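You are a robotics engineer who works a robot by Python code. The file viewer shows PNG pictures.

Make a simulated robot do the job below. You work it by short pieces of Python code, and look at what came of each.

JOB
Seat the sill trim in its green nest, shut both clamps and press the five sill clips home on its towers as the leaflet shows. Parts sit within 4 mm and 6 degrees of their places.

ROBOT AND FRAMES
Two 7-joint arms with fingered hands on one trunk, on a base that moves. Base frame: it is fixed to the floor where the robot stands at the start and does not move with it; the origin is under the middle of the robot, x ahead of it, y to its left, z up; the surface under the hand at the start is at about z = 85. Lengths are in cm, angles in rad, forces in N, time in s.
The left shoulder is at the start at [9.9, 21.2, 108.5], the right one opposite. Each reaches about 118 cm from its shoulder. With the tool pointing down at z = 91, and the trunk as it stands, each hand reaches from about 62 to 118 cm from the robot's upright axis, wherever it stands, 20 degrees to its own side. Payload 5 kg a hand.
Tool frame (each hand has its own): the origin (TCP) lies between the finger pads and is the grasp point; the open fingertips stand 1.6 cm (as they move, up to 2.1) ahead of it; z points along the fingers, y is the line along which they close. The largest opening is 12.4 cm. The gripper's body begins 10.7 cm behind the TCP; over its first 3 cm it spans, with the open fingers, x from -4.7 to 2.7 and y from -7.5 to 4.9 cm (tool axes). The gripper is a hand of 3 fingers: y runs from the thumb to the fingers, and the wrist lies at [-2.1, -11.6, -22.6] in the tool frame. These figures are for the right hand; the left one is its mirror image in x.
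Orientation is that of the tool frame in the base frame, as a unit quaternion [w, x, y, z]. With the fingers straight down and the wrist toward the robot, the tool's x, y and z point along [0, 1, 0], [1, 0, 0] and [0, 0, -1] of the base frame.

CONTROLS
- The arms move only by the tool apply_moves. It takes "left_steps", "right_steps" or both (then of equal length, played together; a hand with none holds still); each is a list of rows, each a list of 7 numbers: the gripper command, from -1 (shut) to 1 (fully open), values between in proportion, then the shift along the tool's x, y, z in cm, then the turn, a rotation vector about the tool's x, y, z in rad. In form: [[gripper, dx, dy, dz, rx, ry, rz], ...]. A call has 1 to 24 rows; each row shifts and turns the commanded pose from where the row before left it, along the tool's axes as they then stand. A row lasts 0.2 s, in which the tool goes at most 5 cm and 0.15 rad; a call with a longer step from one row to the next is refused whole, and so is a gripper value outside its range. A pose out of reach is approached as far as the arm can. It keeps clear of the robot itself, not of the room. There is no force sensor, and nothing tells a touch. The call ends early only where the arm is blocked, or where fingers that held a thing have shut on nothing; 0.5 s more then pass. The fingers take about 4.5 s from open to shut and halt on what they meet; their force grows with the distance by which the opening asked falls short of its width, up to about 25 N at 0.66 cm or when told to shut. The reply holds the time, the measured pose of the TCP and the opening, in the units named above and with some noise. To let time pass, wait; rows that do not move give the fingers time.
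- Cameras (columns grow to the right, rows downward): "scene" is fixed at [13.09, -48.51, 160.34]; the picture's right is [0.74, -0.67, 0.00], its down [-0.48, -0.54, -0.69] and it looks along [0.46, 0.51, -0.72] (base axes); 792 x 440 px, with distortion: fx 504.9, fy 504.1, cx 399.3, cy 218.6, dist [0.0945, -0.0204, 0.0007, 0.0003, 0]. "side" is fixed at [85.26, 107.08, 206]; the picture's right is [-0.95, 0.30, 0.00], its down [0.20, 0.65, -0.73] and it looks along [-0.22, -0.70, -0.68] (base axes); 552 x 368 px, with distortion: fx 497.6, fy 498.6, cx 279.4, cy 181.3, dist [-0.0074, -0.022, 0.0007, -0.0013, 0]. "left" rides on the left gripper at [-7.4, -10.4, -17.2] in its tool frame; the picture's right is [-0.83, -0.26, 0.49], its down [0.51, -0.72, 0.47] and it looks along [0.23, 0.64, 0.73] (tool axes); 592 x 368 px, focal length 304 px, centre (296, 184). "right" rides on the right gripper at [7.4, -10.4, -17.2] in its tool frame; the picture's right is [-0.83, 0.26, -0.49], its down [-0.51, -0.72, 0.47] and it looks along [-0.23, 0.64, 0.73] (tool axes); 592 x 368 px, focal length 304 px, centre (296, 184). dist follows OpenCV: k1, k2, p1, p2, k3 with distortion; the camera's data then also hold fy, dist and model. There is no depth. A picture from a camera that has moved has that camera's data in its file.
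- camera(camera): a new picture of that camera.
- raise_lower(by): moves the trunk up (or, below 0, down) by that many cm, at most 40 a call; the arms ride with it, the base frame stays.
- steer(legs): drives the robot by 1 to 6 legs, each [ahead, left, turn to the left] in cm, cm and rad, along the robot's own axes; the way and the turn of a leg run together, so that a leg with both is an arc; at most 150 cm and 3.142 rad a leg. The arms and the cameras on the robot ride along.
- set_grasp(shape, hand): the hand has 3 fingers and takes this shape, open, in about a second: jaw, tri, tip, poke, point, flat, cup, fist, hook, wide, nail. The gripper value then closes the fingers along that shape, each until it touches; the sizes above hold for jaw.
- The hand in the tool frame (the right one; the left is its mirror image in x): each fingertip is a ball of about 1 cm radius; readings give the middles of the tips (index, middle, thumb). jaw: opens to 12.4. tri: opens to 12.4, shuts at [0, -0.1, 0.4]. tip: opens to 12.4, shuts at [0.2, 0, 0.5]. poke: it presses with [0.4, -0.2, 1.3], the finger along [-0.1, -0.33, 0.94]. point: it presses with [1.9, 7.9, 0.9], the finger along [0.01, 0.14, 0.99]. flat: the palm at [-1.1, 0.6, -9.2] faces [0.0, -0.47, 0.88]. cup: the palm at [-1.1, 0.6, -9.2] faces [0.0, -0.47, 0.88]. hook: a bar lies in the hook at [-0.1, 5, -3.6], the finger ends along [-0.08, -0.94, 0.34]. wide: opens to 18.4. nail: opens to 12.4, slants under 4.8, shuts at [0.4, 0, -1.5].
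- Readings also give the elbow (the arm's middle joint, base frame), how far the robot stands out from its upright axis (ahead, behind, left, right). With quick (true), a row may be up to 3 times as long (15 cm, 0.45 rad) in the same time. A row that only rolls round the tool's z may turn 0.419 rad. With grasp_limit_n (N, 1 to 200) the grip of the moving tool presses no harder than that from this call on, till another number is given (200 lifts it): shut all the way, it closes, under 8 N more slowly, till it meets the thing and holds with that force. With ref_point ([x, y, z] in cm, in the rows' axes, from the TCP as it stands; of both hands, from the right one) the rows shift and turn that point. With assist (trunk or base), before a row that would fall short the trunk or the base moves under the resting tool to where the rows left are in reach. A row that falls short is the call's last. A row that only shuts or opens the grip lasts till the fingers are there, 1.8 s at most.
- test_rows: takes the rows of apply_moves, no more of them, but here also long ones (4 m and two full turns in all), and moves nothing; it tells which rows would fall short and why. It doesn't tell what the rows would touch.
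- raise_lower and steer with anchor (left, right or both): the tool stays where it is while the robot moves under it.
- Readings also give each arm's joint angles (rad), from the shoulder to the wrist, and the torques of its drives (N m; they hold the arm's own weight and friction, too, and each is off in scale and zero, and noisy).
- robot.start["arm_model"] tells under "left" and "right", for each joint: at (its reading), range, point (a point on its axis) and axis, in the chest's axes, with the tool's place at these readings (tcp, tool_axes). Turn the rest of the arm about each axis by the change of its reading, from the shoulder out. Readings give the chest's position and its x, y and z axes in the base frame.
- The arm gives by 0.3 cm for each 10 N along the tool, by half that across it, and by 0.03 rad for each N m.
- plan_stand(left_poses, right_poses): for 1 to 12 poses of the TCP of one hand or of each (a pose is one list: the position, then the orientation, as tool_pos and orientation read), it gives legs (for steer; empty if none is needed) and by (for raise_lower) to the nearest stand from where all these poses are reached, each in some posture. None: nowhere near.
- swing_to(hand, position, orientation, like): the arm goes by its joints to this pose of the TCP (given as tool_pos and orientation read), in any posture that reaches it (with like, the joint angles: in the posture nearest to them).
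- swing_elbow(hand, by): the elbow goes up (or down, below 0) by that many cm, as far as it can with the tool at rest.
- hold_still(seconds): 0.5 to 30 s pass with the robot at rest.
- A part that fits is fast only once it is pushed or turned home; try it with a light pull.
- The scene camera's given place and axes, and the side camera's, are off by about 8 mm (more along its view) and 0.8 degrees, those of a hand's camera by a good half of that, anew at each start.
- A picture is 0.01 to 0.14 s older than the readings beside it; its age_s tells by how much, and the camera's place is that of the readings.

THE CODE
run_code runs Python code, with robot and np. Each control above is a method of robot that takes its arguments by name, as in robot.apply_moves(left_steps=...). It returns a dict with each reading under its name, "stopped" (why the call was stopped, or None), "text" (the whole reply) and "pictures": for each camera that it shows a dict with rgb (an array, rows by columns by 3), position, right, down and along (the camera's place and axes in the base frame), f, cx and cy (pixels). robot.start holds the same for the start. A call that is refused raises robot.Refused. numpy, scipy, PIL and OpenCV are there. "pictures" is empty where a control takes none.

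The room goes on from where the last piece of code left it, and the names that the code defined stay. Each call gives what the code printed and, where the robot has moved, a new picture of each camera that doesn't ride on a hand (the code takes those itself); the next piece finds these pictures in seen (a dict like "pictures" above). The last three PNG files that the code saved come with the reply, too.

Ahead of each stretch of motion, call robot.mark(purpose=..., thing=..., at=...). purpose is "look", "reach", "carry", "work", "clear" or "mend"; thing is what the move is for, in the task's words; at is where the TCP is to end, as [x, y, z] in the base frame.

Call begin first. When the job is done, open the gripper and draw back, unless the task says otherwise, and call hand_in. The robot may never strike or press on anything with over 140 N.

Request:
begin()

```text
The code runs in /workdir/runs/start0.
time_s: 0.0
left_tool_pos: [59.28, 10.16, 118.75]
left_orientation: [0.0, 0.707, 0.707, 0.0]
left_finger_gap: 12.37
left_shape: jaw
left_fingertips: [[-0.8, 7.14, 0.37], [1.51, 7.1, 0.48], [0.0, -7.15, 0.18]]
left_joint angles: [2.402, 0.703, -0.953, 2.131, 1.435, -2.011, 1.292]
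left_joint torques: [33.29, -2.47, 17.33, -7.22, -0.91, 0.89, 0.08]
left_elbow: [47.34, 49.64, 118.22]
right_tool_pos: [61.93, -37.59, 109.69]
right_orientation: [0.001, 0.707, 0.708, 0.001]
right_finger_gap: 12.39
right_shape: jaw
right_fingertips: [[0.9, 7.03, 0.36], [-1.62, 7.17, 0.54], [-0.01, -7.14, 0.2]]
right_joint angles: [1.731, 1.176, -0.387, 2.145, -1.824, 1.84, -2.438]
right_joint torques: [18.1, 10.4, 16.93, -1.73, -0.47, -1.62, 0.45]
right_elbow: [29.15, -64.71, 102.55]
trunk travel left (down, up): [-27.3, 29.0]
robot x, y, heading: [0.03, 0.11, -0.002]
stands out: [71.5, 29.7, 59.1, 74.3]
chest position: [8.31, 0.06, 109.74]
chest axes: [[0.8065, 0.0, -0.5912], [0.0, 1.0, 0.0], [0.5912, 0.0, 0.8065]]
at 0 s; pictures: scene, side
```

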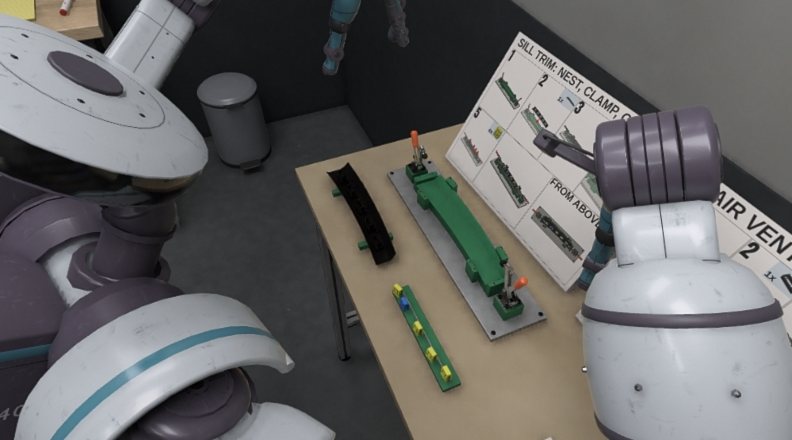

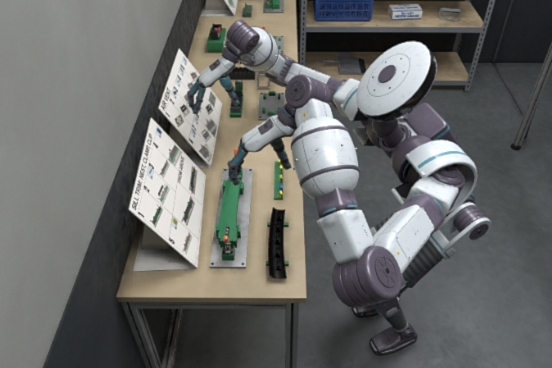

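```python
from PIL import Image
import cv2, json
print(robot.start.keys())
P={}
for c in ['scene','side','left','right']:
    r=robot.camera(camera=c)
    P[c]=r['pictures'][c]
    print(c,{k:v for k,v in P[c].items() if k!='rgb'})
def save(img,name,box=None,s=1):
    im=Image.fromarray(img)
    if box: im=im.crop(box)
    im=im.resize((int(im.width*s),int(im.height*s)),Image.LANCZOS)
    im.save(name)
save(P['left']['rgb'],'l.png',s=2)
save(P['right']['rgb'],'r.png',s=2)
save(P['scene']['rgb'],'s.png',(290,20,650,420),3)
print(robot.start['arm_model'])
```

```text
dict_keys(['stopped', 'text', 'time_s', 'left_tool_pos', 'left_orientation', 'left_finger_gap', 'left_shape', 'left_fingertips', 'left_joint angles', 'left_joint torques', 'left_elbow', 'right_tool_pos', 'right_orientation', 'right_finger_gap', 'right_shape', 'right_fingertips', 'right_joint angles', 'right_joint torques', 'right_elbow', 'trunk travel left (down, up)', 'robot x, y, heading', 'stands out', 'chest position', 'chest axes', 'pictures', 'arm_model'])
scene {'position': array([ 13.09, -48.51, 160.34]), 'right': array([ 0.7445, -0.6676,  0.    ]), 'down': array([-0.4835, -0.5392, -0.6896]), 'along': array([ 0.4603,  0.5134, -0.7242]), 'f': 504.9, 'cx': 399.3, 'cy': 218.6, 'fy': 504.1, 'dist': array([ 0.0945, -0.0204,  0.0007,  0.0003,  0.    ]), 'model': 'radial', 'age_s': 0.08}
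side {'position': array([ 85.26, 107.08, 206.  ]), 'right': array([-0.9534,  0.3019,  0.    ]), 'down': array([ 0.205 ,  0.6475, -0.734 ]), 'along': array([-0.2216, -0.6997, -0.6792]), 'f': 497.6, 'cx': 279.4, 'cy': 181.3, 'fy': 498.6, 'dist': array([-0.0074, -0.022 ,  0.0007, -0.0013,  0.    ]), 'model': 'radial', 'age_s': 0.05}
left {'position': array([ 48.73,   2.84, 136.12]), 'right': array([-0.2608, -0.8308, -0.4917]), 'down': array([-0.7224,  0.5059, -0.4715]), 'along': array([ 0.6405,  0.2322, -0.732 ]), 'f': 304.4, 'cx': 296.0, 'cy': 184.0, 'age_s': 0.052}
right {'position': array([ 51.52, -30.23, 126.81]), 'right': array([ 0.262 , -0.83  ,  0.4924]), 'down': array([-0.7207, -0.5076, -0.472 ]), 'along': array([ 0.6417, -0.2312, -0.7312]), 'f': 304.4, 'cx': 296.0, 'cy': 184.0, 'age_s': 0.043}
{'left': {'at': [2.40157, 0.70319, -0.95225, 2.13157, 1.43484, -2.0101, 1.29207], 'range': [[-1.15192, 2.96706], [-0.40143, 2.56563], [-2.56563, 2.56563], [0.03491, 2.51327], [-2.86234, 2.86234], [-2.00713, 2.00713], [-3.00197, 3.00197]], 'point': [[2.0, 12.79, 0.0], [2.0, 21.17, 0.0], [9.38, 30.45, 8.08], [26.34, 49.88, 29.75], [23.02, 38.36, 38.05], [12.95, 12.23, 48.89], [18.22, 12.23, 47.31]], 'axis': [[0.0, -1.0, 0.0], [-0.7385, 0.0, 0.6742], [-0.5143, -0.6467, -0.5633], [0.8545, -0.4423, -0.2723], [0.3354, 0.8702, -0.361], [-0.2771, -0.2751, -0.9206], [-0.9576, 0.0, 0.2883]], 'slides': [False, False, False, False, False, False, False], 'tcp': [35.62, 10.1, 37.55], 'tool_axes': [[0.0, 1.0, 0.0], [0.8065, 0.0, 0.5913], [0.5913, 0.0, -0.8065]]}, 'right': {'at': [1.73119, 1.17583, -0.38676, 2.14536, -1.82335, 1.8387, -2.43875], 'range': [[-1.15192, 2.96706], [-0.40143, 2.56563], [-2.56563, 2.56563], [0.03491, 2.51327], [-2.86234, 2.86234], [-2.00713, 2.00713], [-3.00197, 3.00197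]], 'point': [[2.0, -12.8, 0.0], [2.0, -21.17, 0.0], [7.45, -34.42, 0.88], [20.87, -64.81, 6.42], [21.81, -58.5, 19.53], [20.54, -39.78, 42.98], [25.81, -39.78, 41.4]], 'axis': [[0.0, -1.0, 0.0], [0.1598, 0.0, -0.9872], [0.3798, -0.923, 0.0615], [-0.9041, -0.3563, 0.2358], [-0.0421, 0.6234, 0.7807], [-0.1858, 0.7629, -0.6192], [0.9578, -0.0001, -0.2874]], 'slides': [False, False, False, False, False, False, False], 'tcp': [43.22, -37.65, 31.66], 'tool_axes': [[0.0, 1.0, -0.0001], [0.806, 0.0, 0.5919], [0.5919, -0.0001, -0.806]]}}
at 0 s; pictures: l.png, r.png, s.png
```

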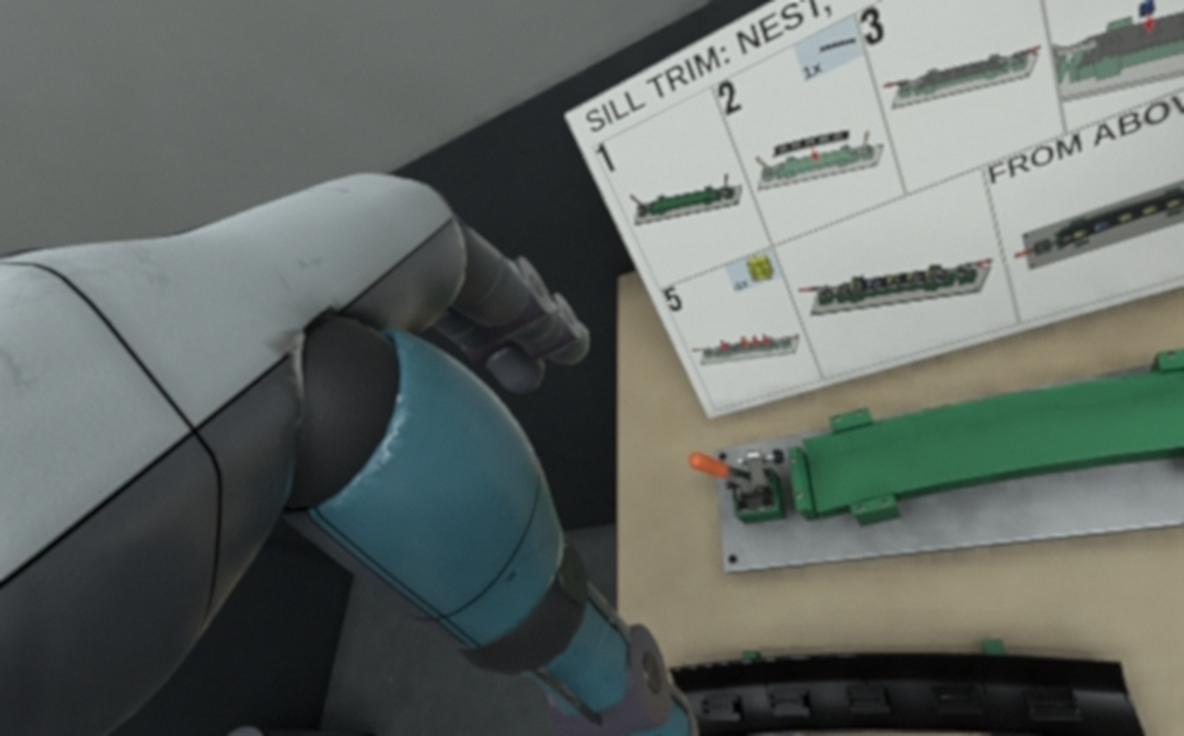

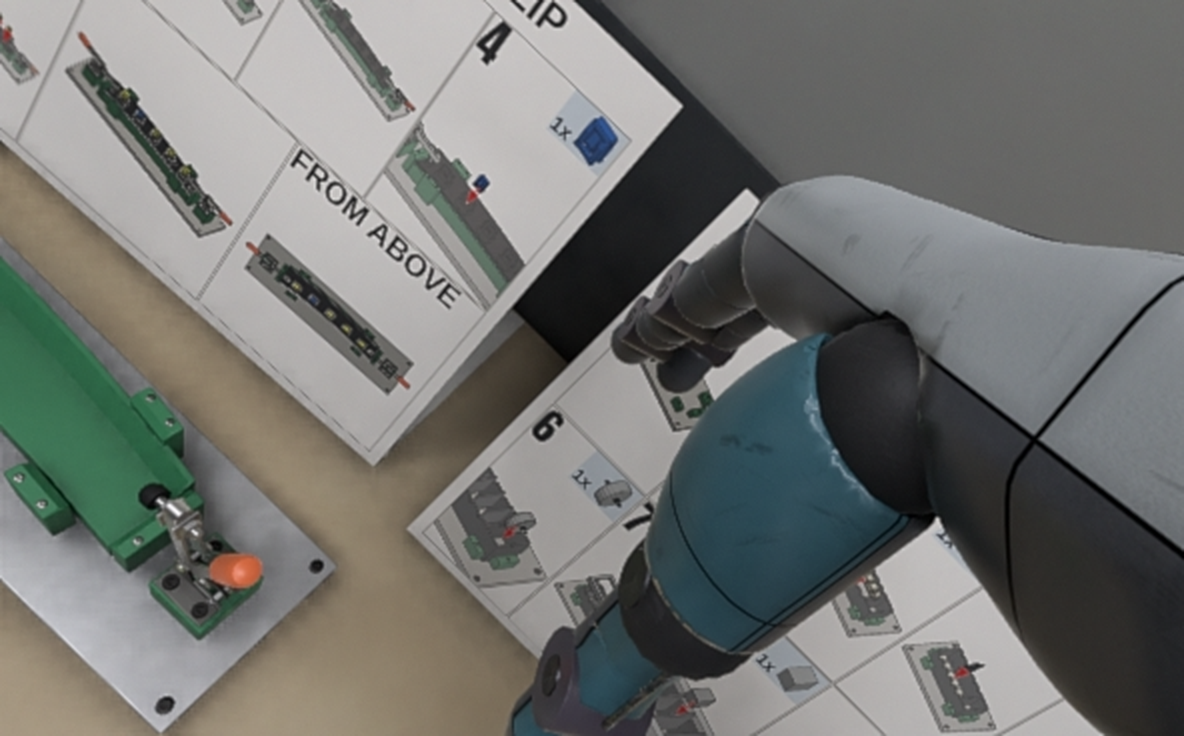

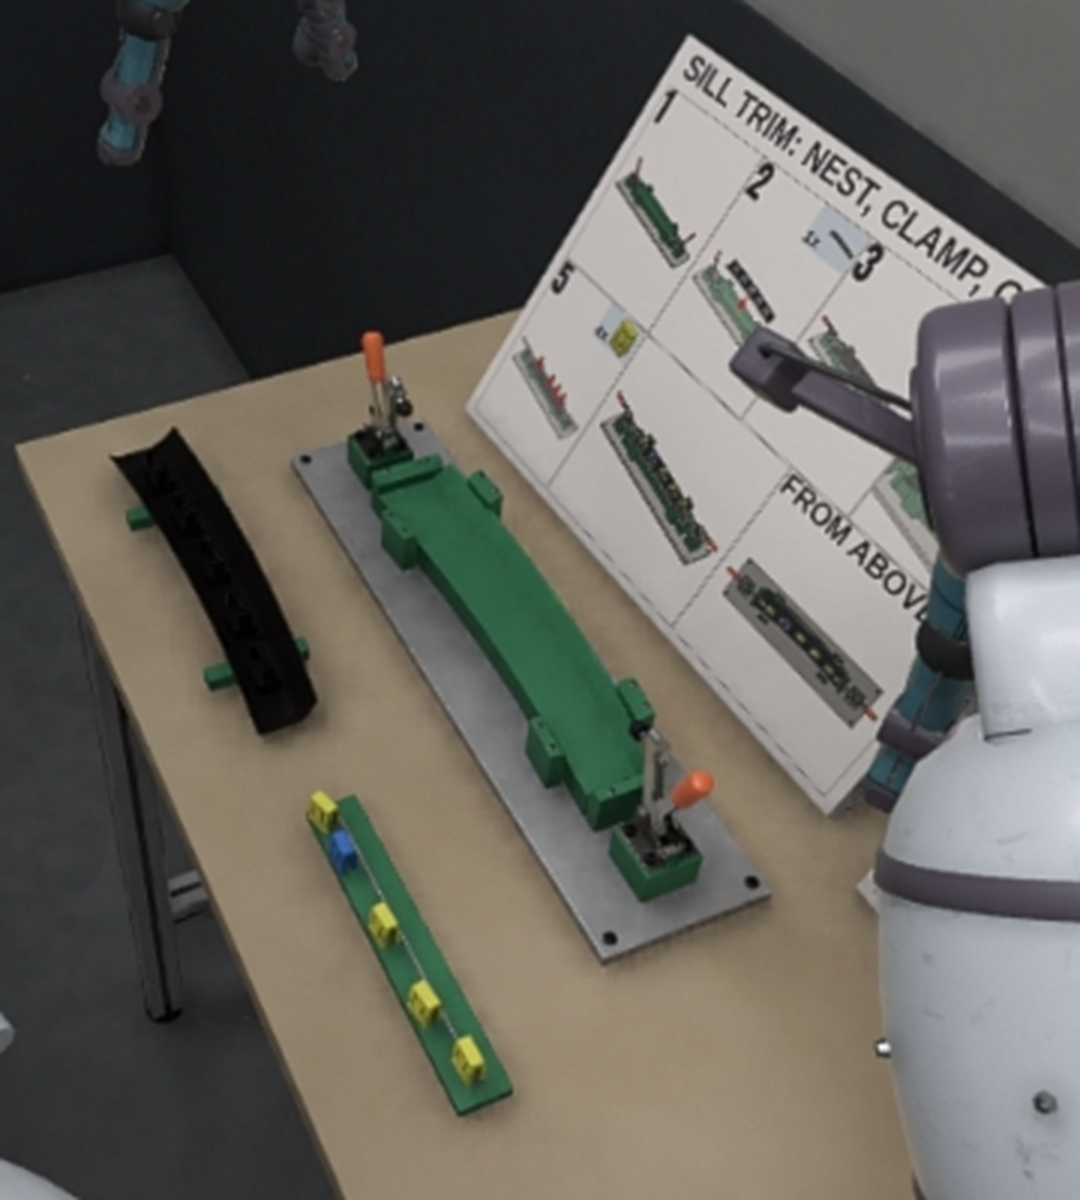

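```python
from scipy.spatial.transform import Rotation as Rot
def shot(c,n=6):
    acc=None
    for i in range(n):
        p=robot.camera(camera=c)['pictures'][c]
        acc=p['rgb'].astype(float) if acc is None else acc+p['rgb']
    p=dict(p); p['f32']=acc/n; p['rgb']=np.clip(acc/n+.5,0,255).astype(np.uint8)
    return p
def ray(p,u,v):
    K=np.array([[p['f'],0,p['cx']],[0,p.get('fy',p['f']),p['cy']],[0,0,1.]])
    d=np.array(p.get('dist',np.zeros(5)),float)
    x,y=cv2.undistortPoints(np.array([[[u,v]]],float),K,d)[0,0]
    r=x*np.array(p['right'])+y*np.array(p['down'])+np.array(p['along'])
    return r/np.linalg.norm(r)
def onz(p,u,v,z):
    r=ray(p,u,v); o=np.array(p['position']); return o+r*(z-o[2])/r[2]
def proj(p,X):
    X=np.atleast_2d(np.array(X,float))-np.array(p['position'])
    C=np.stack([X@p['right'],X@p['down'],X@p['along']],1)
    K=np.array([[p['f'],0,p['cx']],[0,p.get('fy',p['f']),p['cy']],[0,0,1.]])
    d=np.array(p.get('dist',np.zeros(5)),float)
    return cv2.projectPoints(C,np.zeros(3),np.zeros(3),K,d)[0][:,0]
def tri(*obs):
    A=np.zeros((3,3));b=np.zeros(3)
    for p,u,v in obs:
        r=ray(p,u,v);M=np.eye(3)-np.outer(r,r);A+=M;b+=M@np.array(p['position'])
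    X=np.linalg.solve(A,b)
    return X,[np.round(proj(p,X)[0]-[u,v],1) for p,u,v in obs]
def crop(p,name,box,s=6,gamma=1.0,grid=10):
    img=p['f32'] if 'f32' in p else p['rgb'].astype(float)
    x0,y0,x1,y1=box
    im=img[y0:y1,x0:x1]
    im=255*(np.clip(im,0,255)/255)**gamma
    im=cv2.resize(im,None,fx=s,fy=s,interpolation=cv2.INTER_CUBIC)
    im=np.clip(im,0,255).astype(np.uint8).copy()
    if grid:
        for x in range((x0//grid+1)*grid,x1,grid):
            X=int((x-x0+.5)*s); cv2.line(im,(X,0),(X,8),(255,255,0),1); cv2.putText(im,str(x),(X-12,20),0,0.38,(255,255,0),1)
        for y in range((y0//grid+1)*grid,y1,grid):
            Y=int((y-y0+.5)*s); cv2.line(im,(0,Y),(8,Y),(255,255,0),1); cv2.putText(im,str(y),(10,Y+4),0,0.38,(255,255,0),1)
    Image.fromarray(im).save(name)
    return im
np.set_printoptions(precision=2,suppress=True)
P0={c:shot(c,10) for c in ['scene','side','left','right']}
crop(P0['right'],'a.png',(0,0,340,240),4,grid=0)
crop(P0['left'],'b.png',(280,0,592,210),4,grid=0)
crop(P0['scene'],'c.png',(320,150,410,280),9,gamma=0.45)
print(robot.camera(camera='left')['text'])
```

```text
taken
at 0 s; pictures: a.png, b.png, c.png
```

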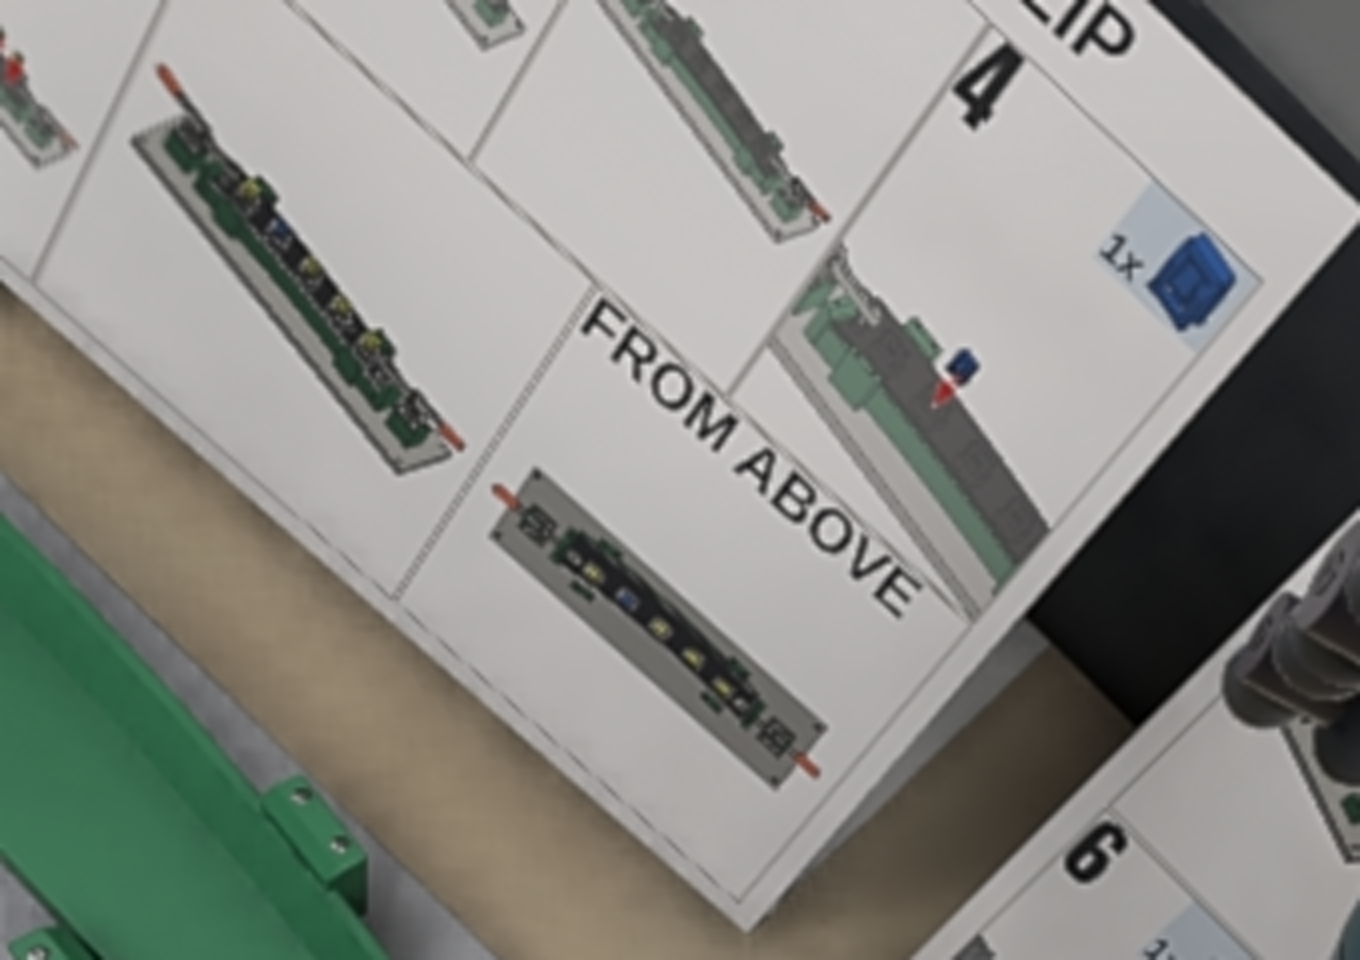

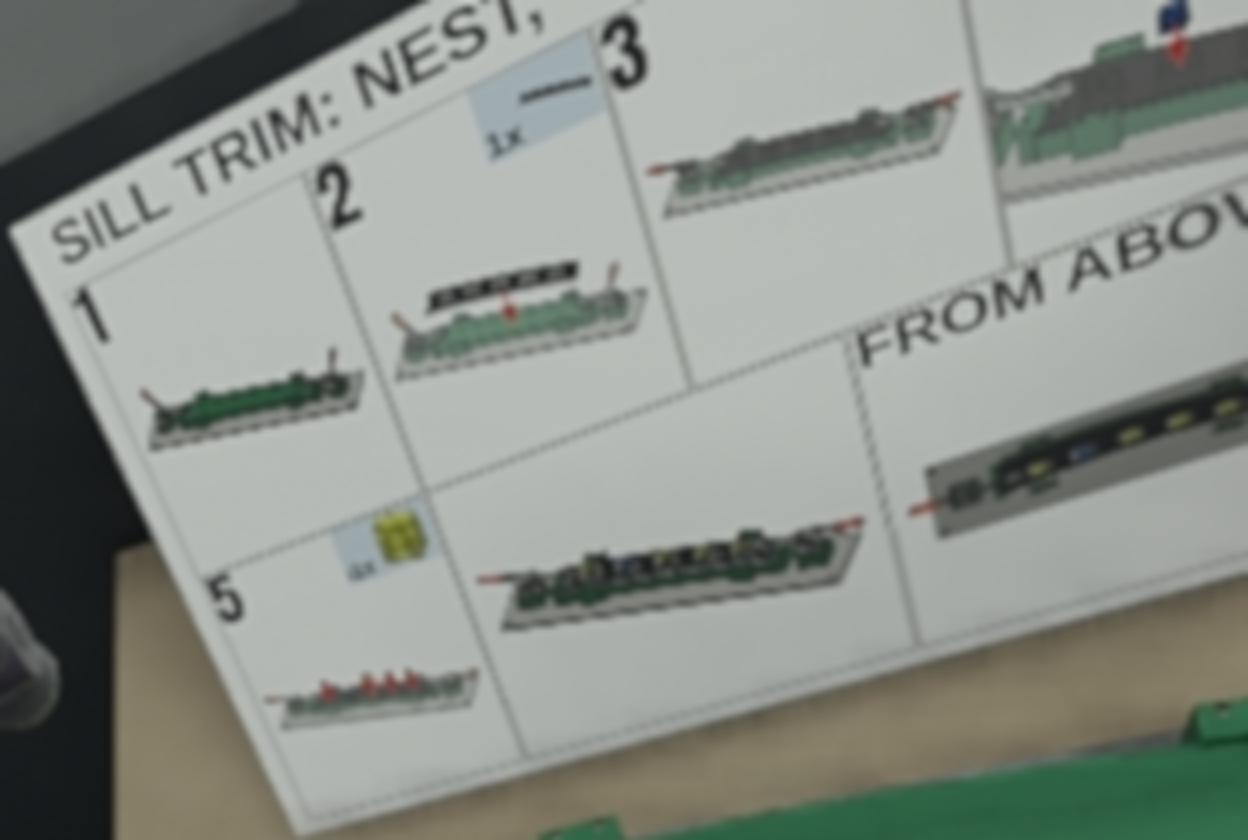

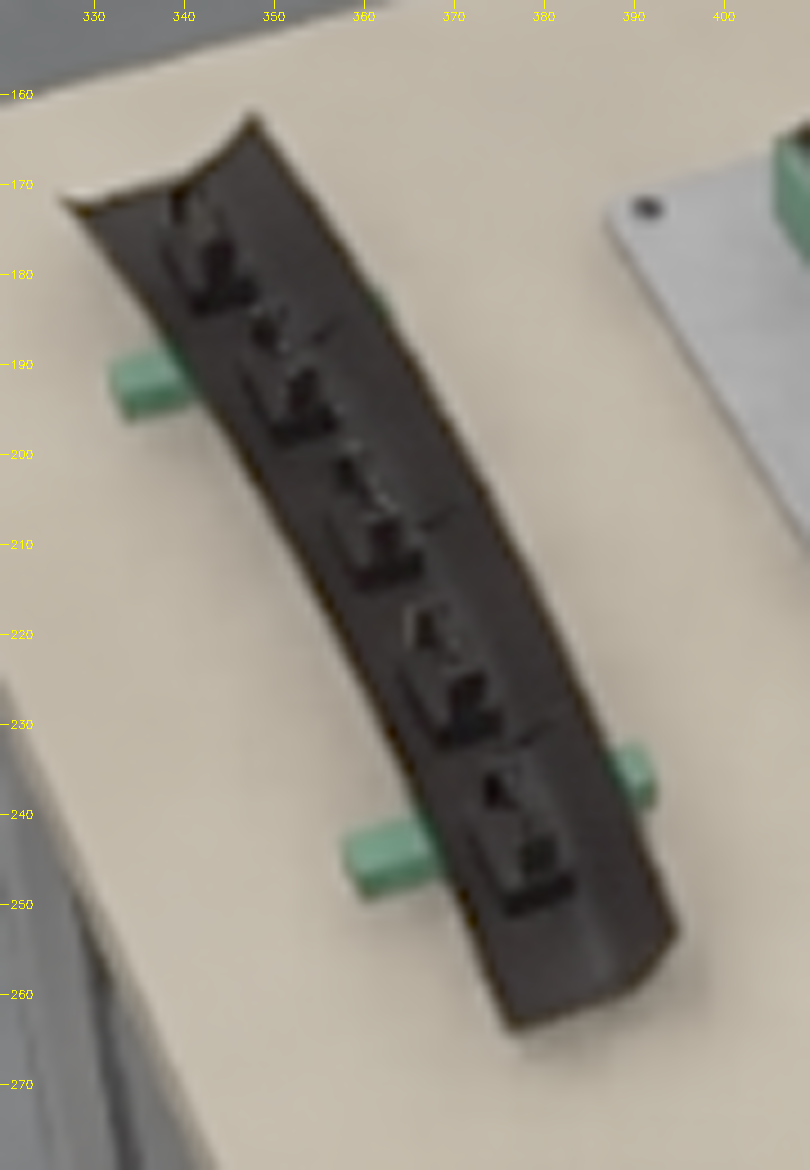

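```python
crop(P0['scene'],'a.png',(380,120,560,345),6,gamma=0.8)
crop(P0['side'],'b.png',(195,150,305,290),9,gamma=0.6)
crop(P0['scene'],'c.png',(380,275,475,395),10,gamma=0.8)
```

```text
at 0 s; pictures: a.png, b.png, c.png
```

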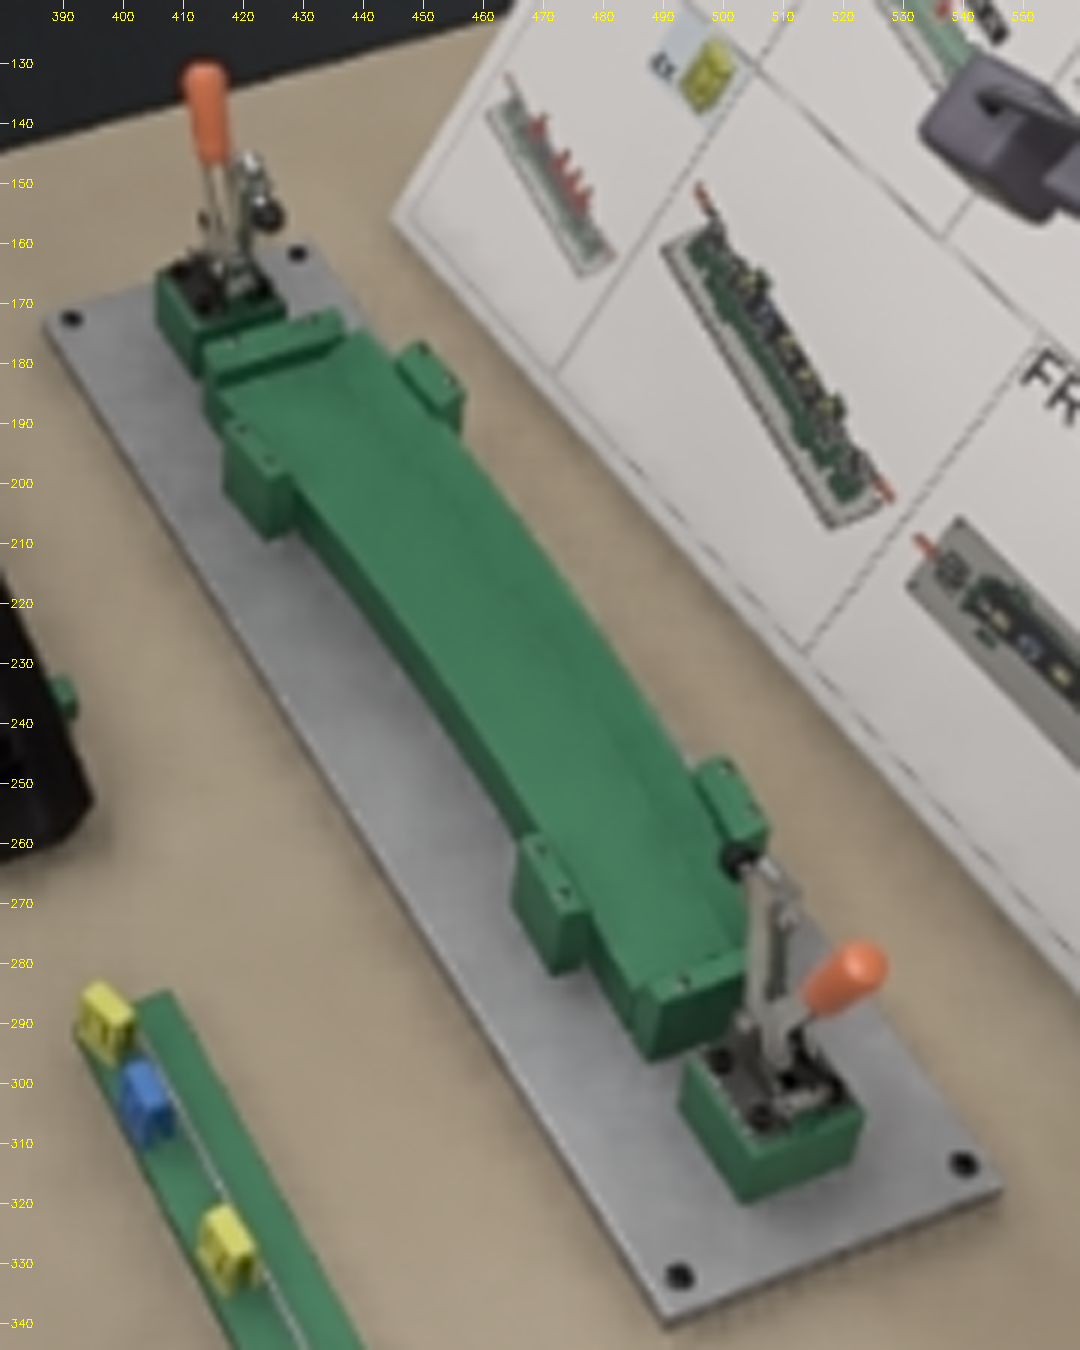

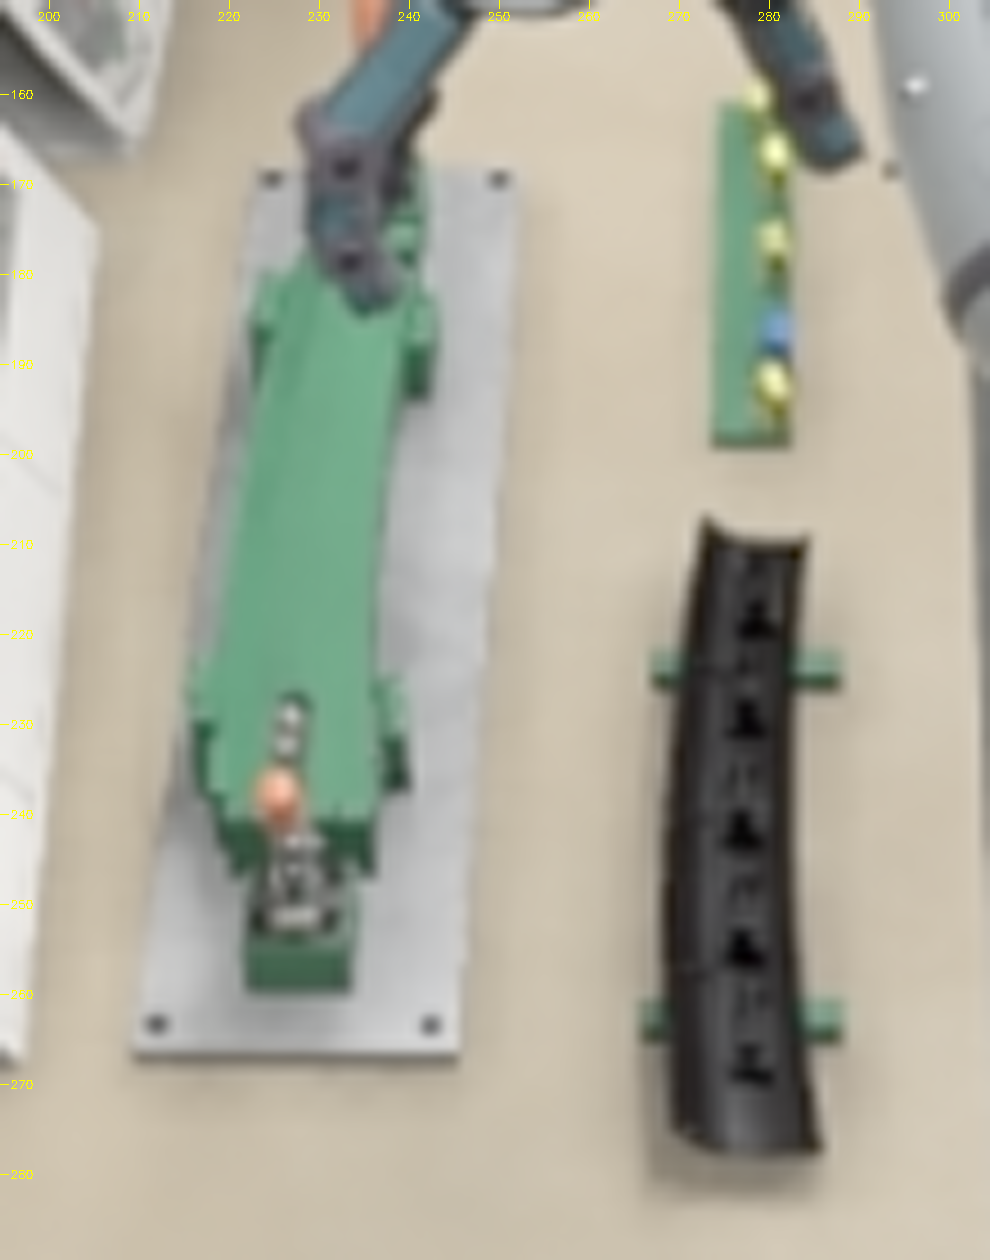

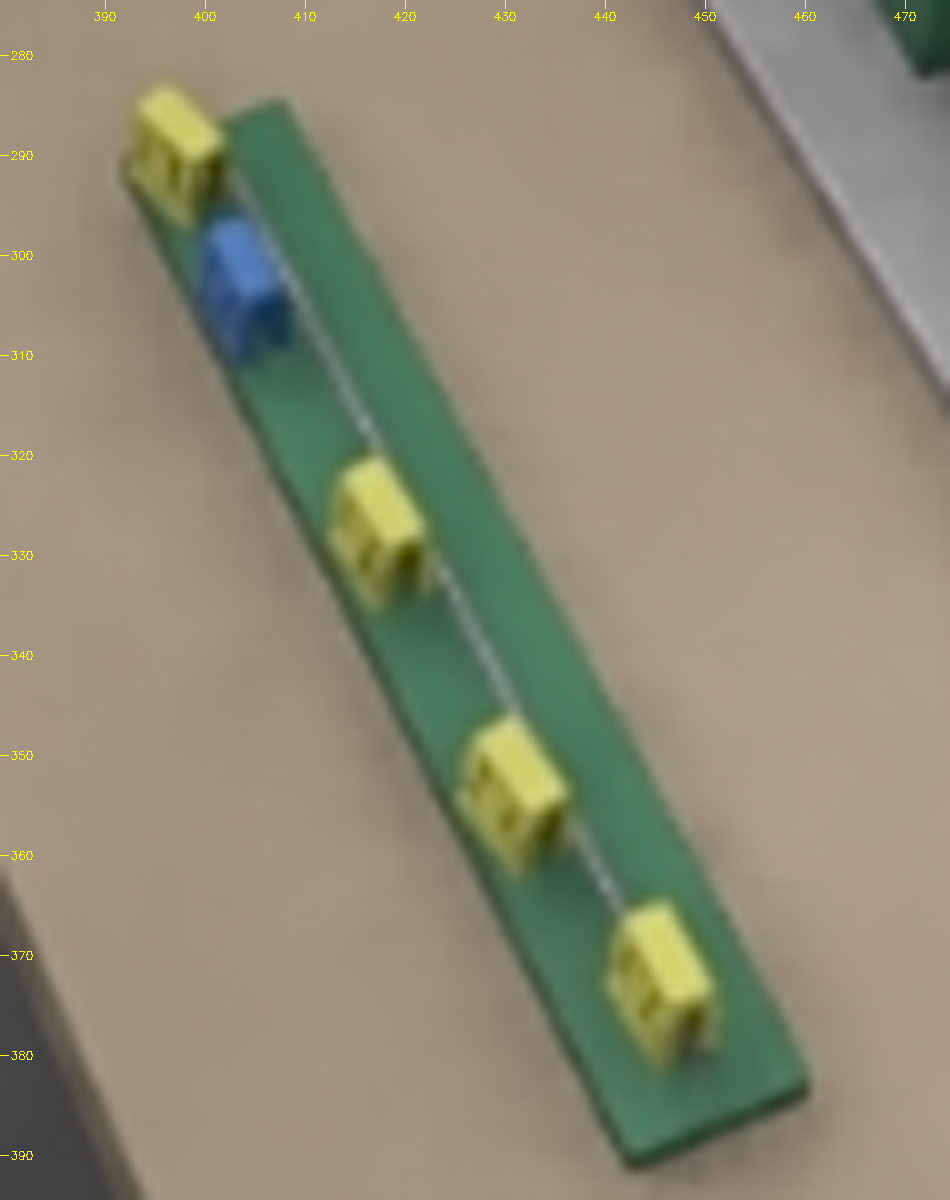

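```python
crop(P0['left'],'a.png',(320,160,592,368),5,gamma=0.55)
crop(P0['right'],'b.png',(0,170,190,368),6,gamma=0.7)
```

```text
at 0 s; pictures: a.png, b.png
```

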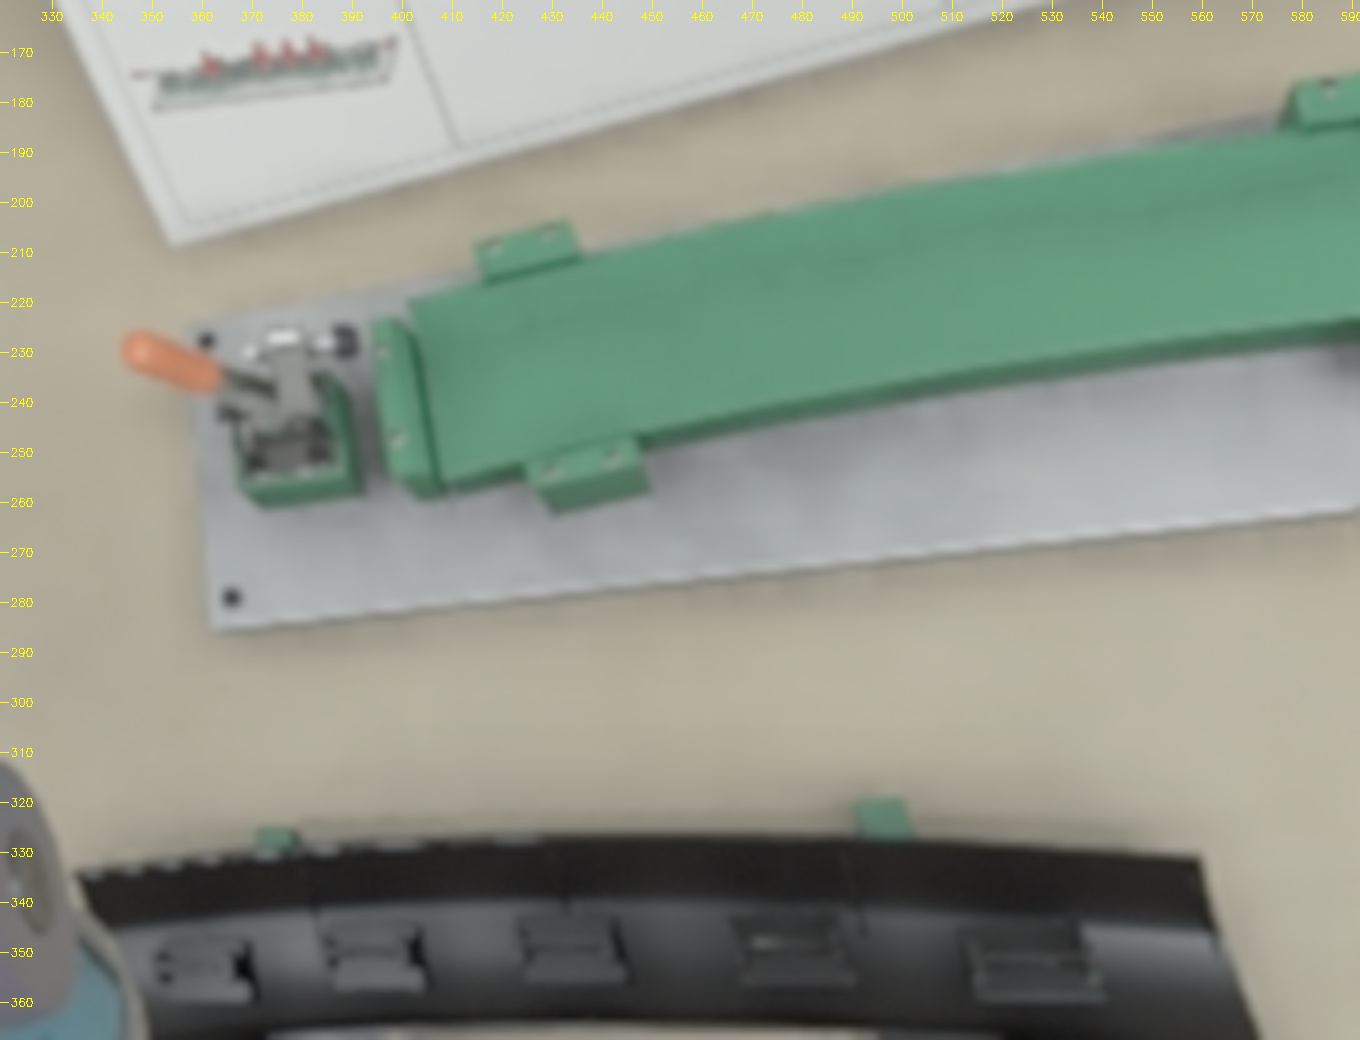

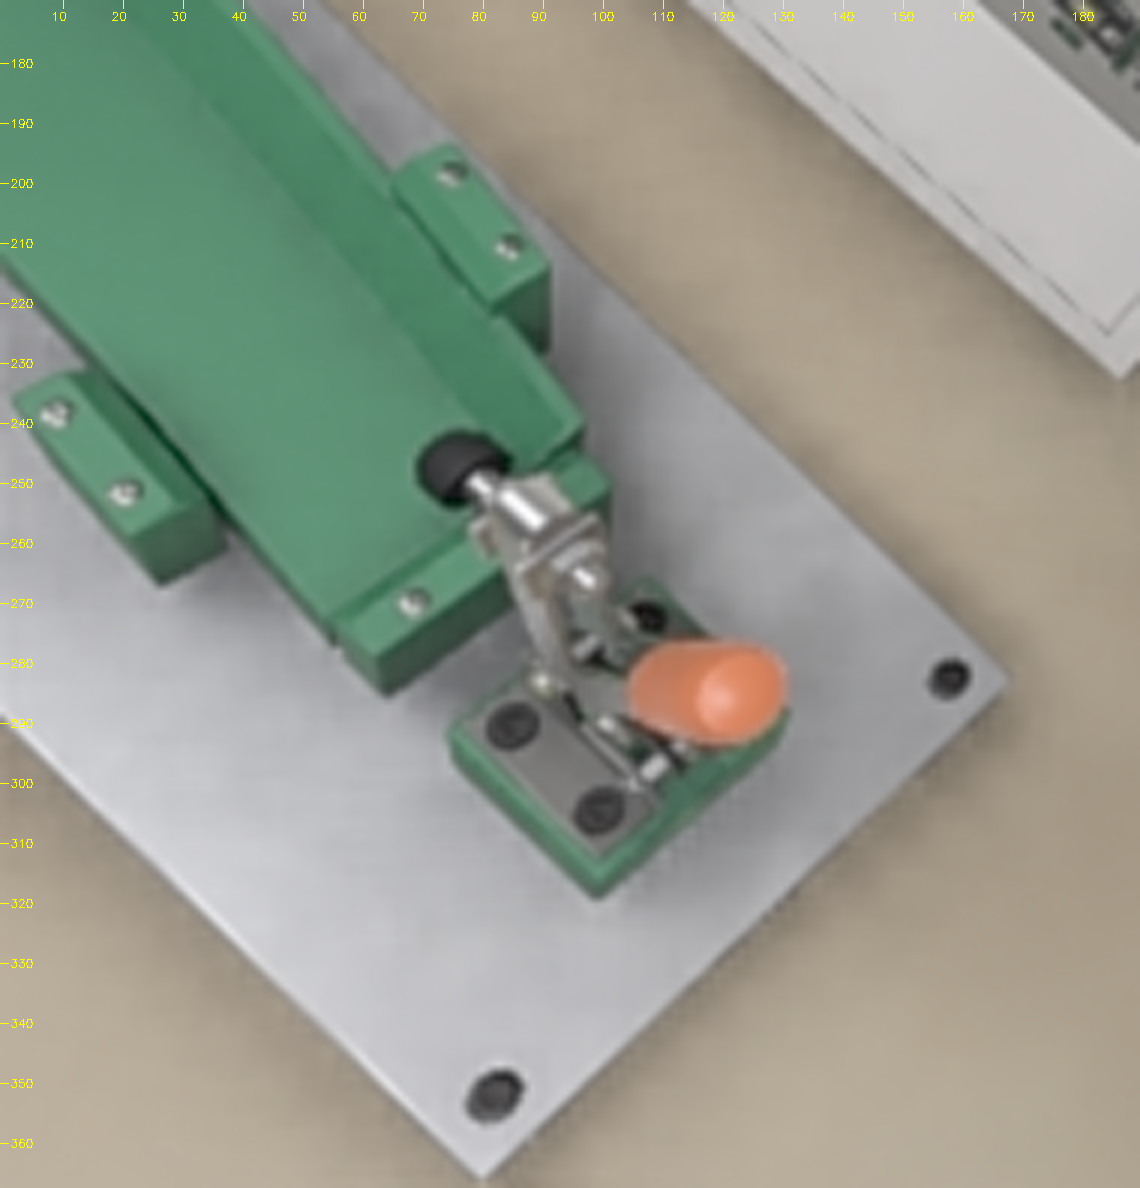

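```python
def blob(p,u,v,r=4,dark=True):
    g=p['f32'].mean(2)
    for it in range(3):
        x0,y0=int(round(u))-r,int(round(v))-r
        w=g[y0:y0+2*r+1,x0:x0+2*r+1]
        bg=np.median(np.r_[w[0],w[-1],w[:,0],w[:,-1]])
        d=(bg-w) if dark else (w-bg)
        d=np.clip(d-0.25*d.max(),0,None)
        yy,xx=np.mgrid[y0:y0+2*r+1,x0:x0+2*r+1]
        u,v=(d*xx).sum()/d.sum(),(d*yy).sum()/d.sum()
    return (u,v)
def c2(x0,y0,s): return lambda X,Y:(x0+X/s-.5,y0+Y/s-.5)
S=c2(380,120,6);D=c2(195,150,9);L=c2(320,160,5);R_=c2(0,170,6);S2=c2(320,150,9);S3=c2(380,275,10)
sc,sd,lf,rt=[P0[k] for k in ['scene','side','left','right']]
OBS={
'pLN':{'scene':blob(sc,*S(71,319),3),'side':blob(sd,*D(431,1025),2),'left0':blob(lf,*L(232,598),4)},
'pLF':{'scene':blob(sc,*S(297,254),3),'side':blob(sd,*D(157,1024),2),'left0':blob(lf,*L(207,341),3)},
'pRN':{'scene':blob(sc,*S(680,1277),4),'side':blob(sd,*D(499,180),2),'right0':blob(rt,*R_(495,1096),7)},
'pRF':{'scene':blob(sc,*S(964,1164),4),'side':blob(sd,*D(272,180),2),'right0':blob(rt,*R_(950,679),6)},
'hL':{'scene':S(205,82),'side':D(278,789),'left0':L(141,349)},
'hR':{'scene':S(862,967),'right0':R_(742,688)},
'padL':{'scene':S(267,215),'left0':L(346,341)},
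'padR':{'scene':S(740,859),'right0':R_(462,467)},
'bRN1':{'scene':S(541,848),'right0':R_(57,413)},
'bRN2':{'scene':S(565,890),'right0':R_(126,493)},
'bRF1':{'scene':S(724,770),'right0':R_(452,173),'left0':L(1329,88)},
'bRF2':{'scene':S(750,809),'right0':R_(510,247)},
'bRE1':{'scene':S(684,984),'right0':R_(414,602)},
'bLN1':{'scene':S(243,429),'left0':L(554,467)},
'bLN2':{'scene':S(270,460),'left0':L(613,457)},
'bLF1':{'scene':S(421,353),'left0':L(496,247)},
'bLF2':{'scene':S(448,380),'left0':L(551,234)},
'tRF':{'scene':S2(680,934),'side':D(706,514),'left0':L(1200,856)},
'tRN':{'scene':S2(511,1036),'side':D(810,535)},
'tLN':{'scene':S2(58,197),'side':D(823,1153)},
'tLF':{'scene':S2(254,111),'side':D(672,1130)},
'leafBL':{'scene':S(390,216),'left0':L(172,246)},
'leafBR':{'scene':(565.5,290.8),'right0':R_(1120,380)},
'c1':{'scene':S3(178,118),'side':D(772,378)},
'c2':{'scene':S3(243,254),'side':D(776,326)},
'c3':{'scene':S3(385,497),'side':D(773,237)},
'c4':{'scene':S3(523,762),'side':D(774,150)},
}
VIEW={'scene':sc,'side':sd,'left0':lf,'right0':rt}
for k,o in OBS.items():
    print(k,*tri(*[(VIEW[c],*uv) for c,uv in o.items()]))
```

```text
pLN [67.35 14.18 86.2 ] [array([1.3, 5.2]), array([ 0.6, -2.2]), array([-8.8, -0.9])]
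pLF [76.12 11.29 86.15] [array([1.4, 5.3]), array([ 0.6, -2.3]), array([-8.3, -0.2])]
pRN [ 53.98 -26.75  85.81] [array([3. , 6.8]), array([ 0.5, -1.4]), array([ -8.3, -11.5])]
pRF [ 62.82 -29.66  85.71] [array([3.2, 6.6]), array([ 0.3, -1.4]), array([-7.5, -9. ])]
hL [71.26 11.47 96.54] [array([1.6, 5.2]), array([ 0.5, -2.1]), array([-8.7, -0.1])]
hR [ 57.01 -27.88  99.96] [array([5.4, 1.2]), array([-12. ,   1.1])]
padL [67.11  4.84 98.3 ] [array([-0.8,  0.4]), array([-0.1, -1.3])]
padR [ 58.53 -23.13  98.2 ] [array([5.1, 2.1]), array([-12.7,  -1.3])]
bRN1 [ 58.45 -16.98  92.65] [array([4.5, 3.3]), array([-13.3,  -3.5])]
bRN2 [ 57.79 -18.51  92.82] [array([4.7, 3.1]), array([-13.4,  -2.8])]
bRF1 [ 64.25 -18.41  92.41] [array([2.6, 4.5]), array([-11.9,  -3.7]), array([-0.6, -4.2])]
bRF2 [ 62.63 -20.75  94.75] [array([4.9, 2.1]), array([-11. ,  -1.8])]
bRE1 [ 57.91 -22.69  92.87] [array([4.7, 2.1]), array([-11.1,  -0.8])]
bLN1 [63.58  1.97 93.16] [array([-0.6,  0.3]), array([-0.1, -1. ])]
bLN2 [63.29  0.51 92.96] [array([-1. ,  0.4]), array([-0.2, -1.6])]
bLF1 [69.67  0.09 93.98] [array([-1. ,  0.5]), array([-0.2, -1.5])]
bLF2 [69.32 -1.38 93.95] [array([-1.3,  0.7]), array([-0.3, -2. ])]
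tRF [51.85 -4.38 88.23] [array([1. , 4.5]), array([ 1.1, -2.9]), array([-16.2,  -3.2])]
tRN [48.82 -2.3  86.81] [array([ 0.1, -0. ]), array([0.1, 0. ])]
tLN [57.11 24.59 87.32] [array([ 0.1, -0. ]), array([0.1, 0. ])]
tLF [61.81 22.96 88.39] [array([-0.4,  0.1]), array([-0.3, -0. ])]
leafBL [77.43  8.9  90.05] [array([-1.2,  0.7]), array([-0.3, -1.6])]
leafBR [ 66.7  -30.36  91.37] [array([ 3. , -0.1]), array([-4.2,  1.1])]
c1 [47.94 -9.31 88.11] [array([ 0.7, -0.2]), array([0.4, 0.1])]
c2 [ 46.91 -12.11  88.01] [array([ 0.6, -0.2]), array([0.4, 0.1])]
c3 [ 45.47 -17.13  87.9 ] [array([ 0.5, -0.1]), array([0.3, 0.1])]
c4 [ 43.83 -22.06  87.89] [array([ 0.7, -0.2]), array([0.3, 0.1])]
at 0 s; pictures: none, as the robot has not moved
```

```python
def q2R(q): return Rot.from_quat([q[1],q[2],q[3],q[0]]).as_matrix()
def R2q(R):
    q=Rot.from_matrix(R).as_quat(); return [float(q[3]),float(q[0]),float(q[1]),float(q[2])]
def pose(st,h): return np.array(st[h+'_tool_pos'],float),q2R(st[h+'_orientation'])
def tips(st,h):
    p,R=pose(st,h); return p+np.array(st[h+'_fingertips'])@R.T
def over(p,name,box,s,pts,rad=None,gamma=0.7,lines=None,grid=10):
    im=crop(p,name,box,s,gamma,grid)
    def px(X):
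        uv=proj(p,X); return np.c_[(uv[:,0]-box[0]+.5)*s,(uv[:,1]-box[1]+.5)*s]
    if pts is not None and len(pts):
        pts=np.atleast_2d(pts)
        for X,(a,b) in zip(pts,px(pts)):
            if abs(a)>1e4 or abs(b)>1e4: continue
            cv2.drawMarker(im,(int(a),int(b)),(255,0,0),cv2.MARKER_CROSS,8,1)
            if rad: cv2.circle(im,(int(a),int(b)),int(s*rad*p['f']/((X-p['position'])@p['along'])),(255,0,0),1)
    for ln in (lines or []):
        cv2.polylines(im,[(px(ln)*16).astype(np.int32)],False,(255,60,0),1,cv2.LINE_AA,4)
    Image.fromarray(im).save(name); return im
st0=robot.start
T=np.r_[tips(st0,'left'),tips(st0,'right')]
print(T)
a=over(sc,'a.png',(305,0,425,90),6,T,1)
b=over(sc,'a.png',(545,220,665,310),6,T,1)
c=over(sd,'a.png',(200,120,320,210),6,T,1)
d=over(sd,'a.png',(160,50,280,140),6,T,1)
Image.fromarray(np.vstack([np.hstack([a,b]),np.hstack([c,d])])).save('a.png')
a=over(lf,'b.png',(200,110,320,210),6,T[:3],1)
b=over(rt,'b.png',(280,110,400,210),6,T[3:],1)
Image.fromarray(np.hstack([a,b])).save('b.png')
```

```text
[[ 66.42   9.36 118.38]
 [ 66.38  11.67 118.27]
 [ 52.13  10.16 118.57]
 [ 68.96 -36.68 109.35]
 [ 69.1  -39.2  109.17]
 [ 54.79 -37.61 109.47]]
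at 0 s; pictures: a.png, b.png
```

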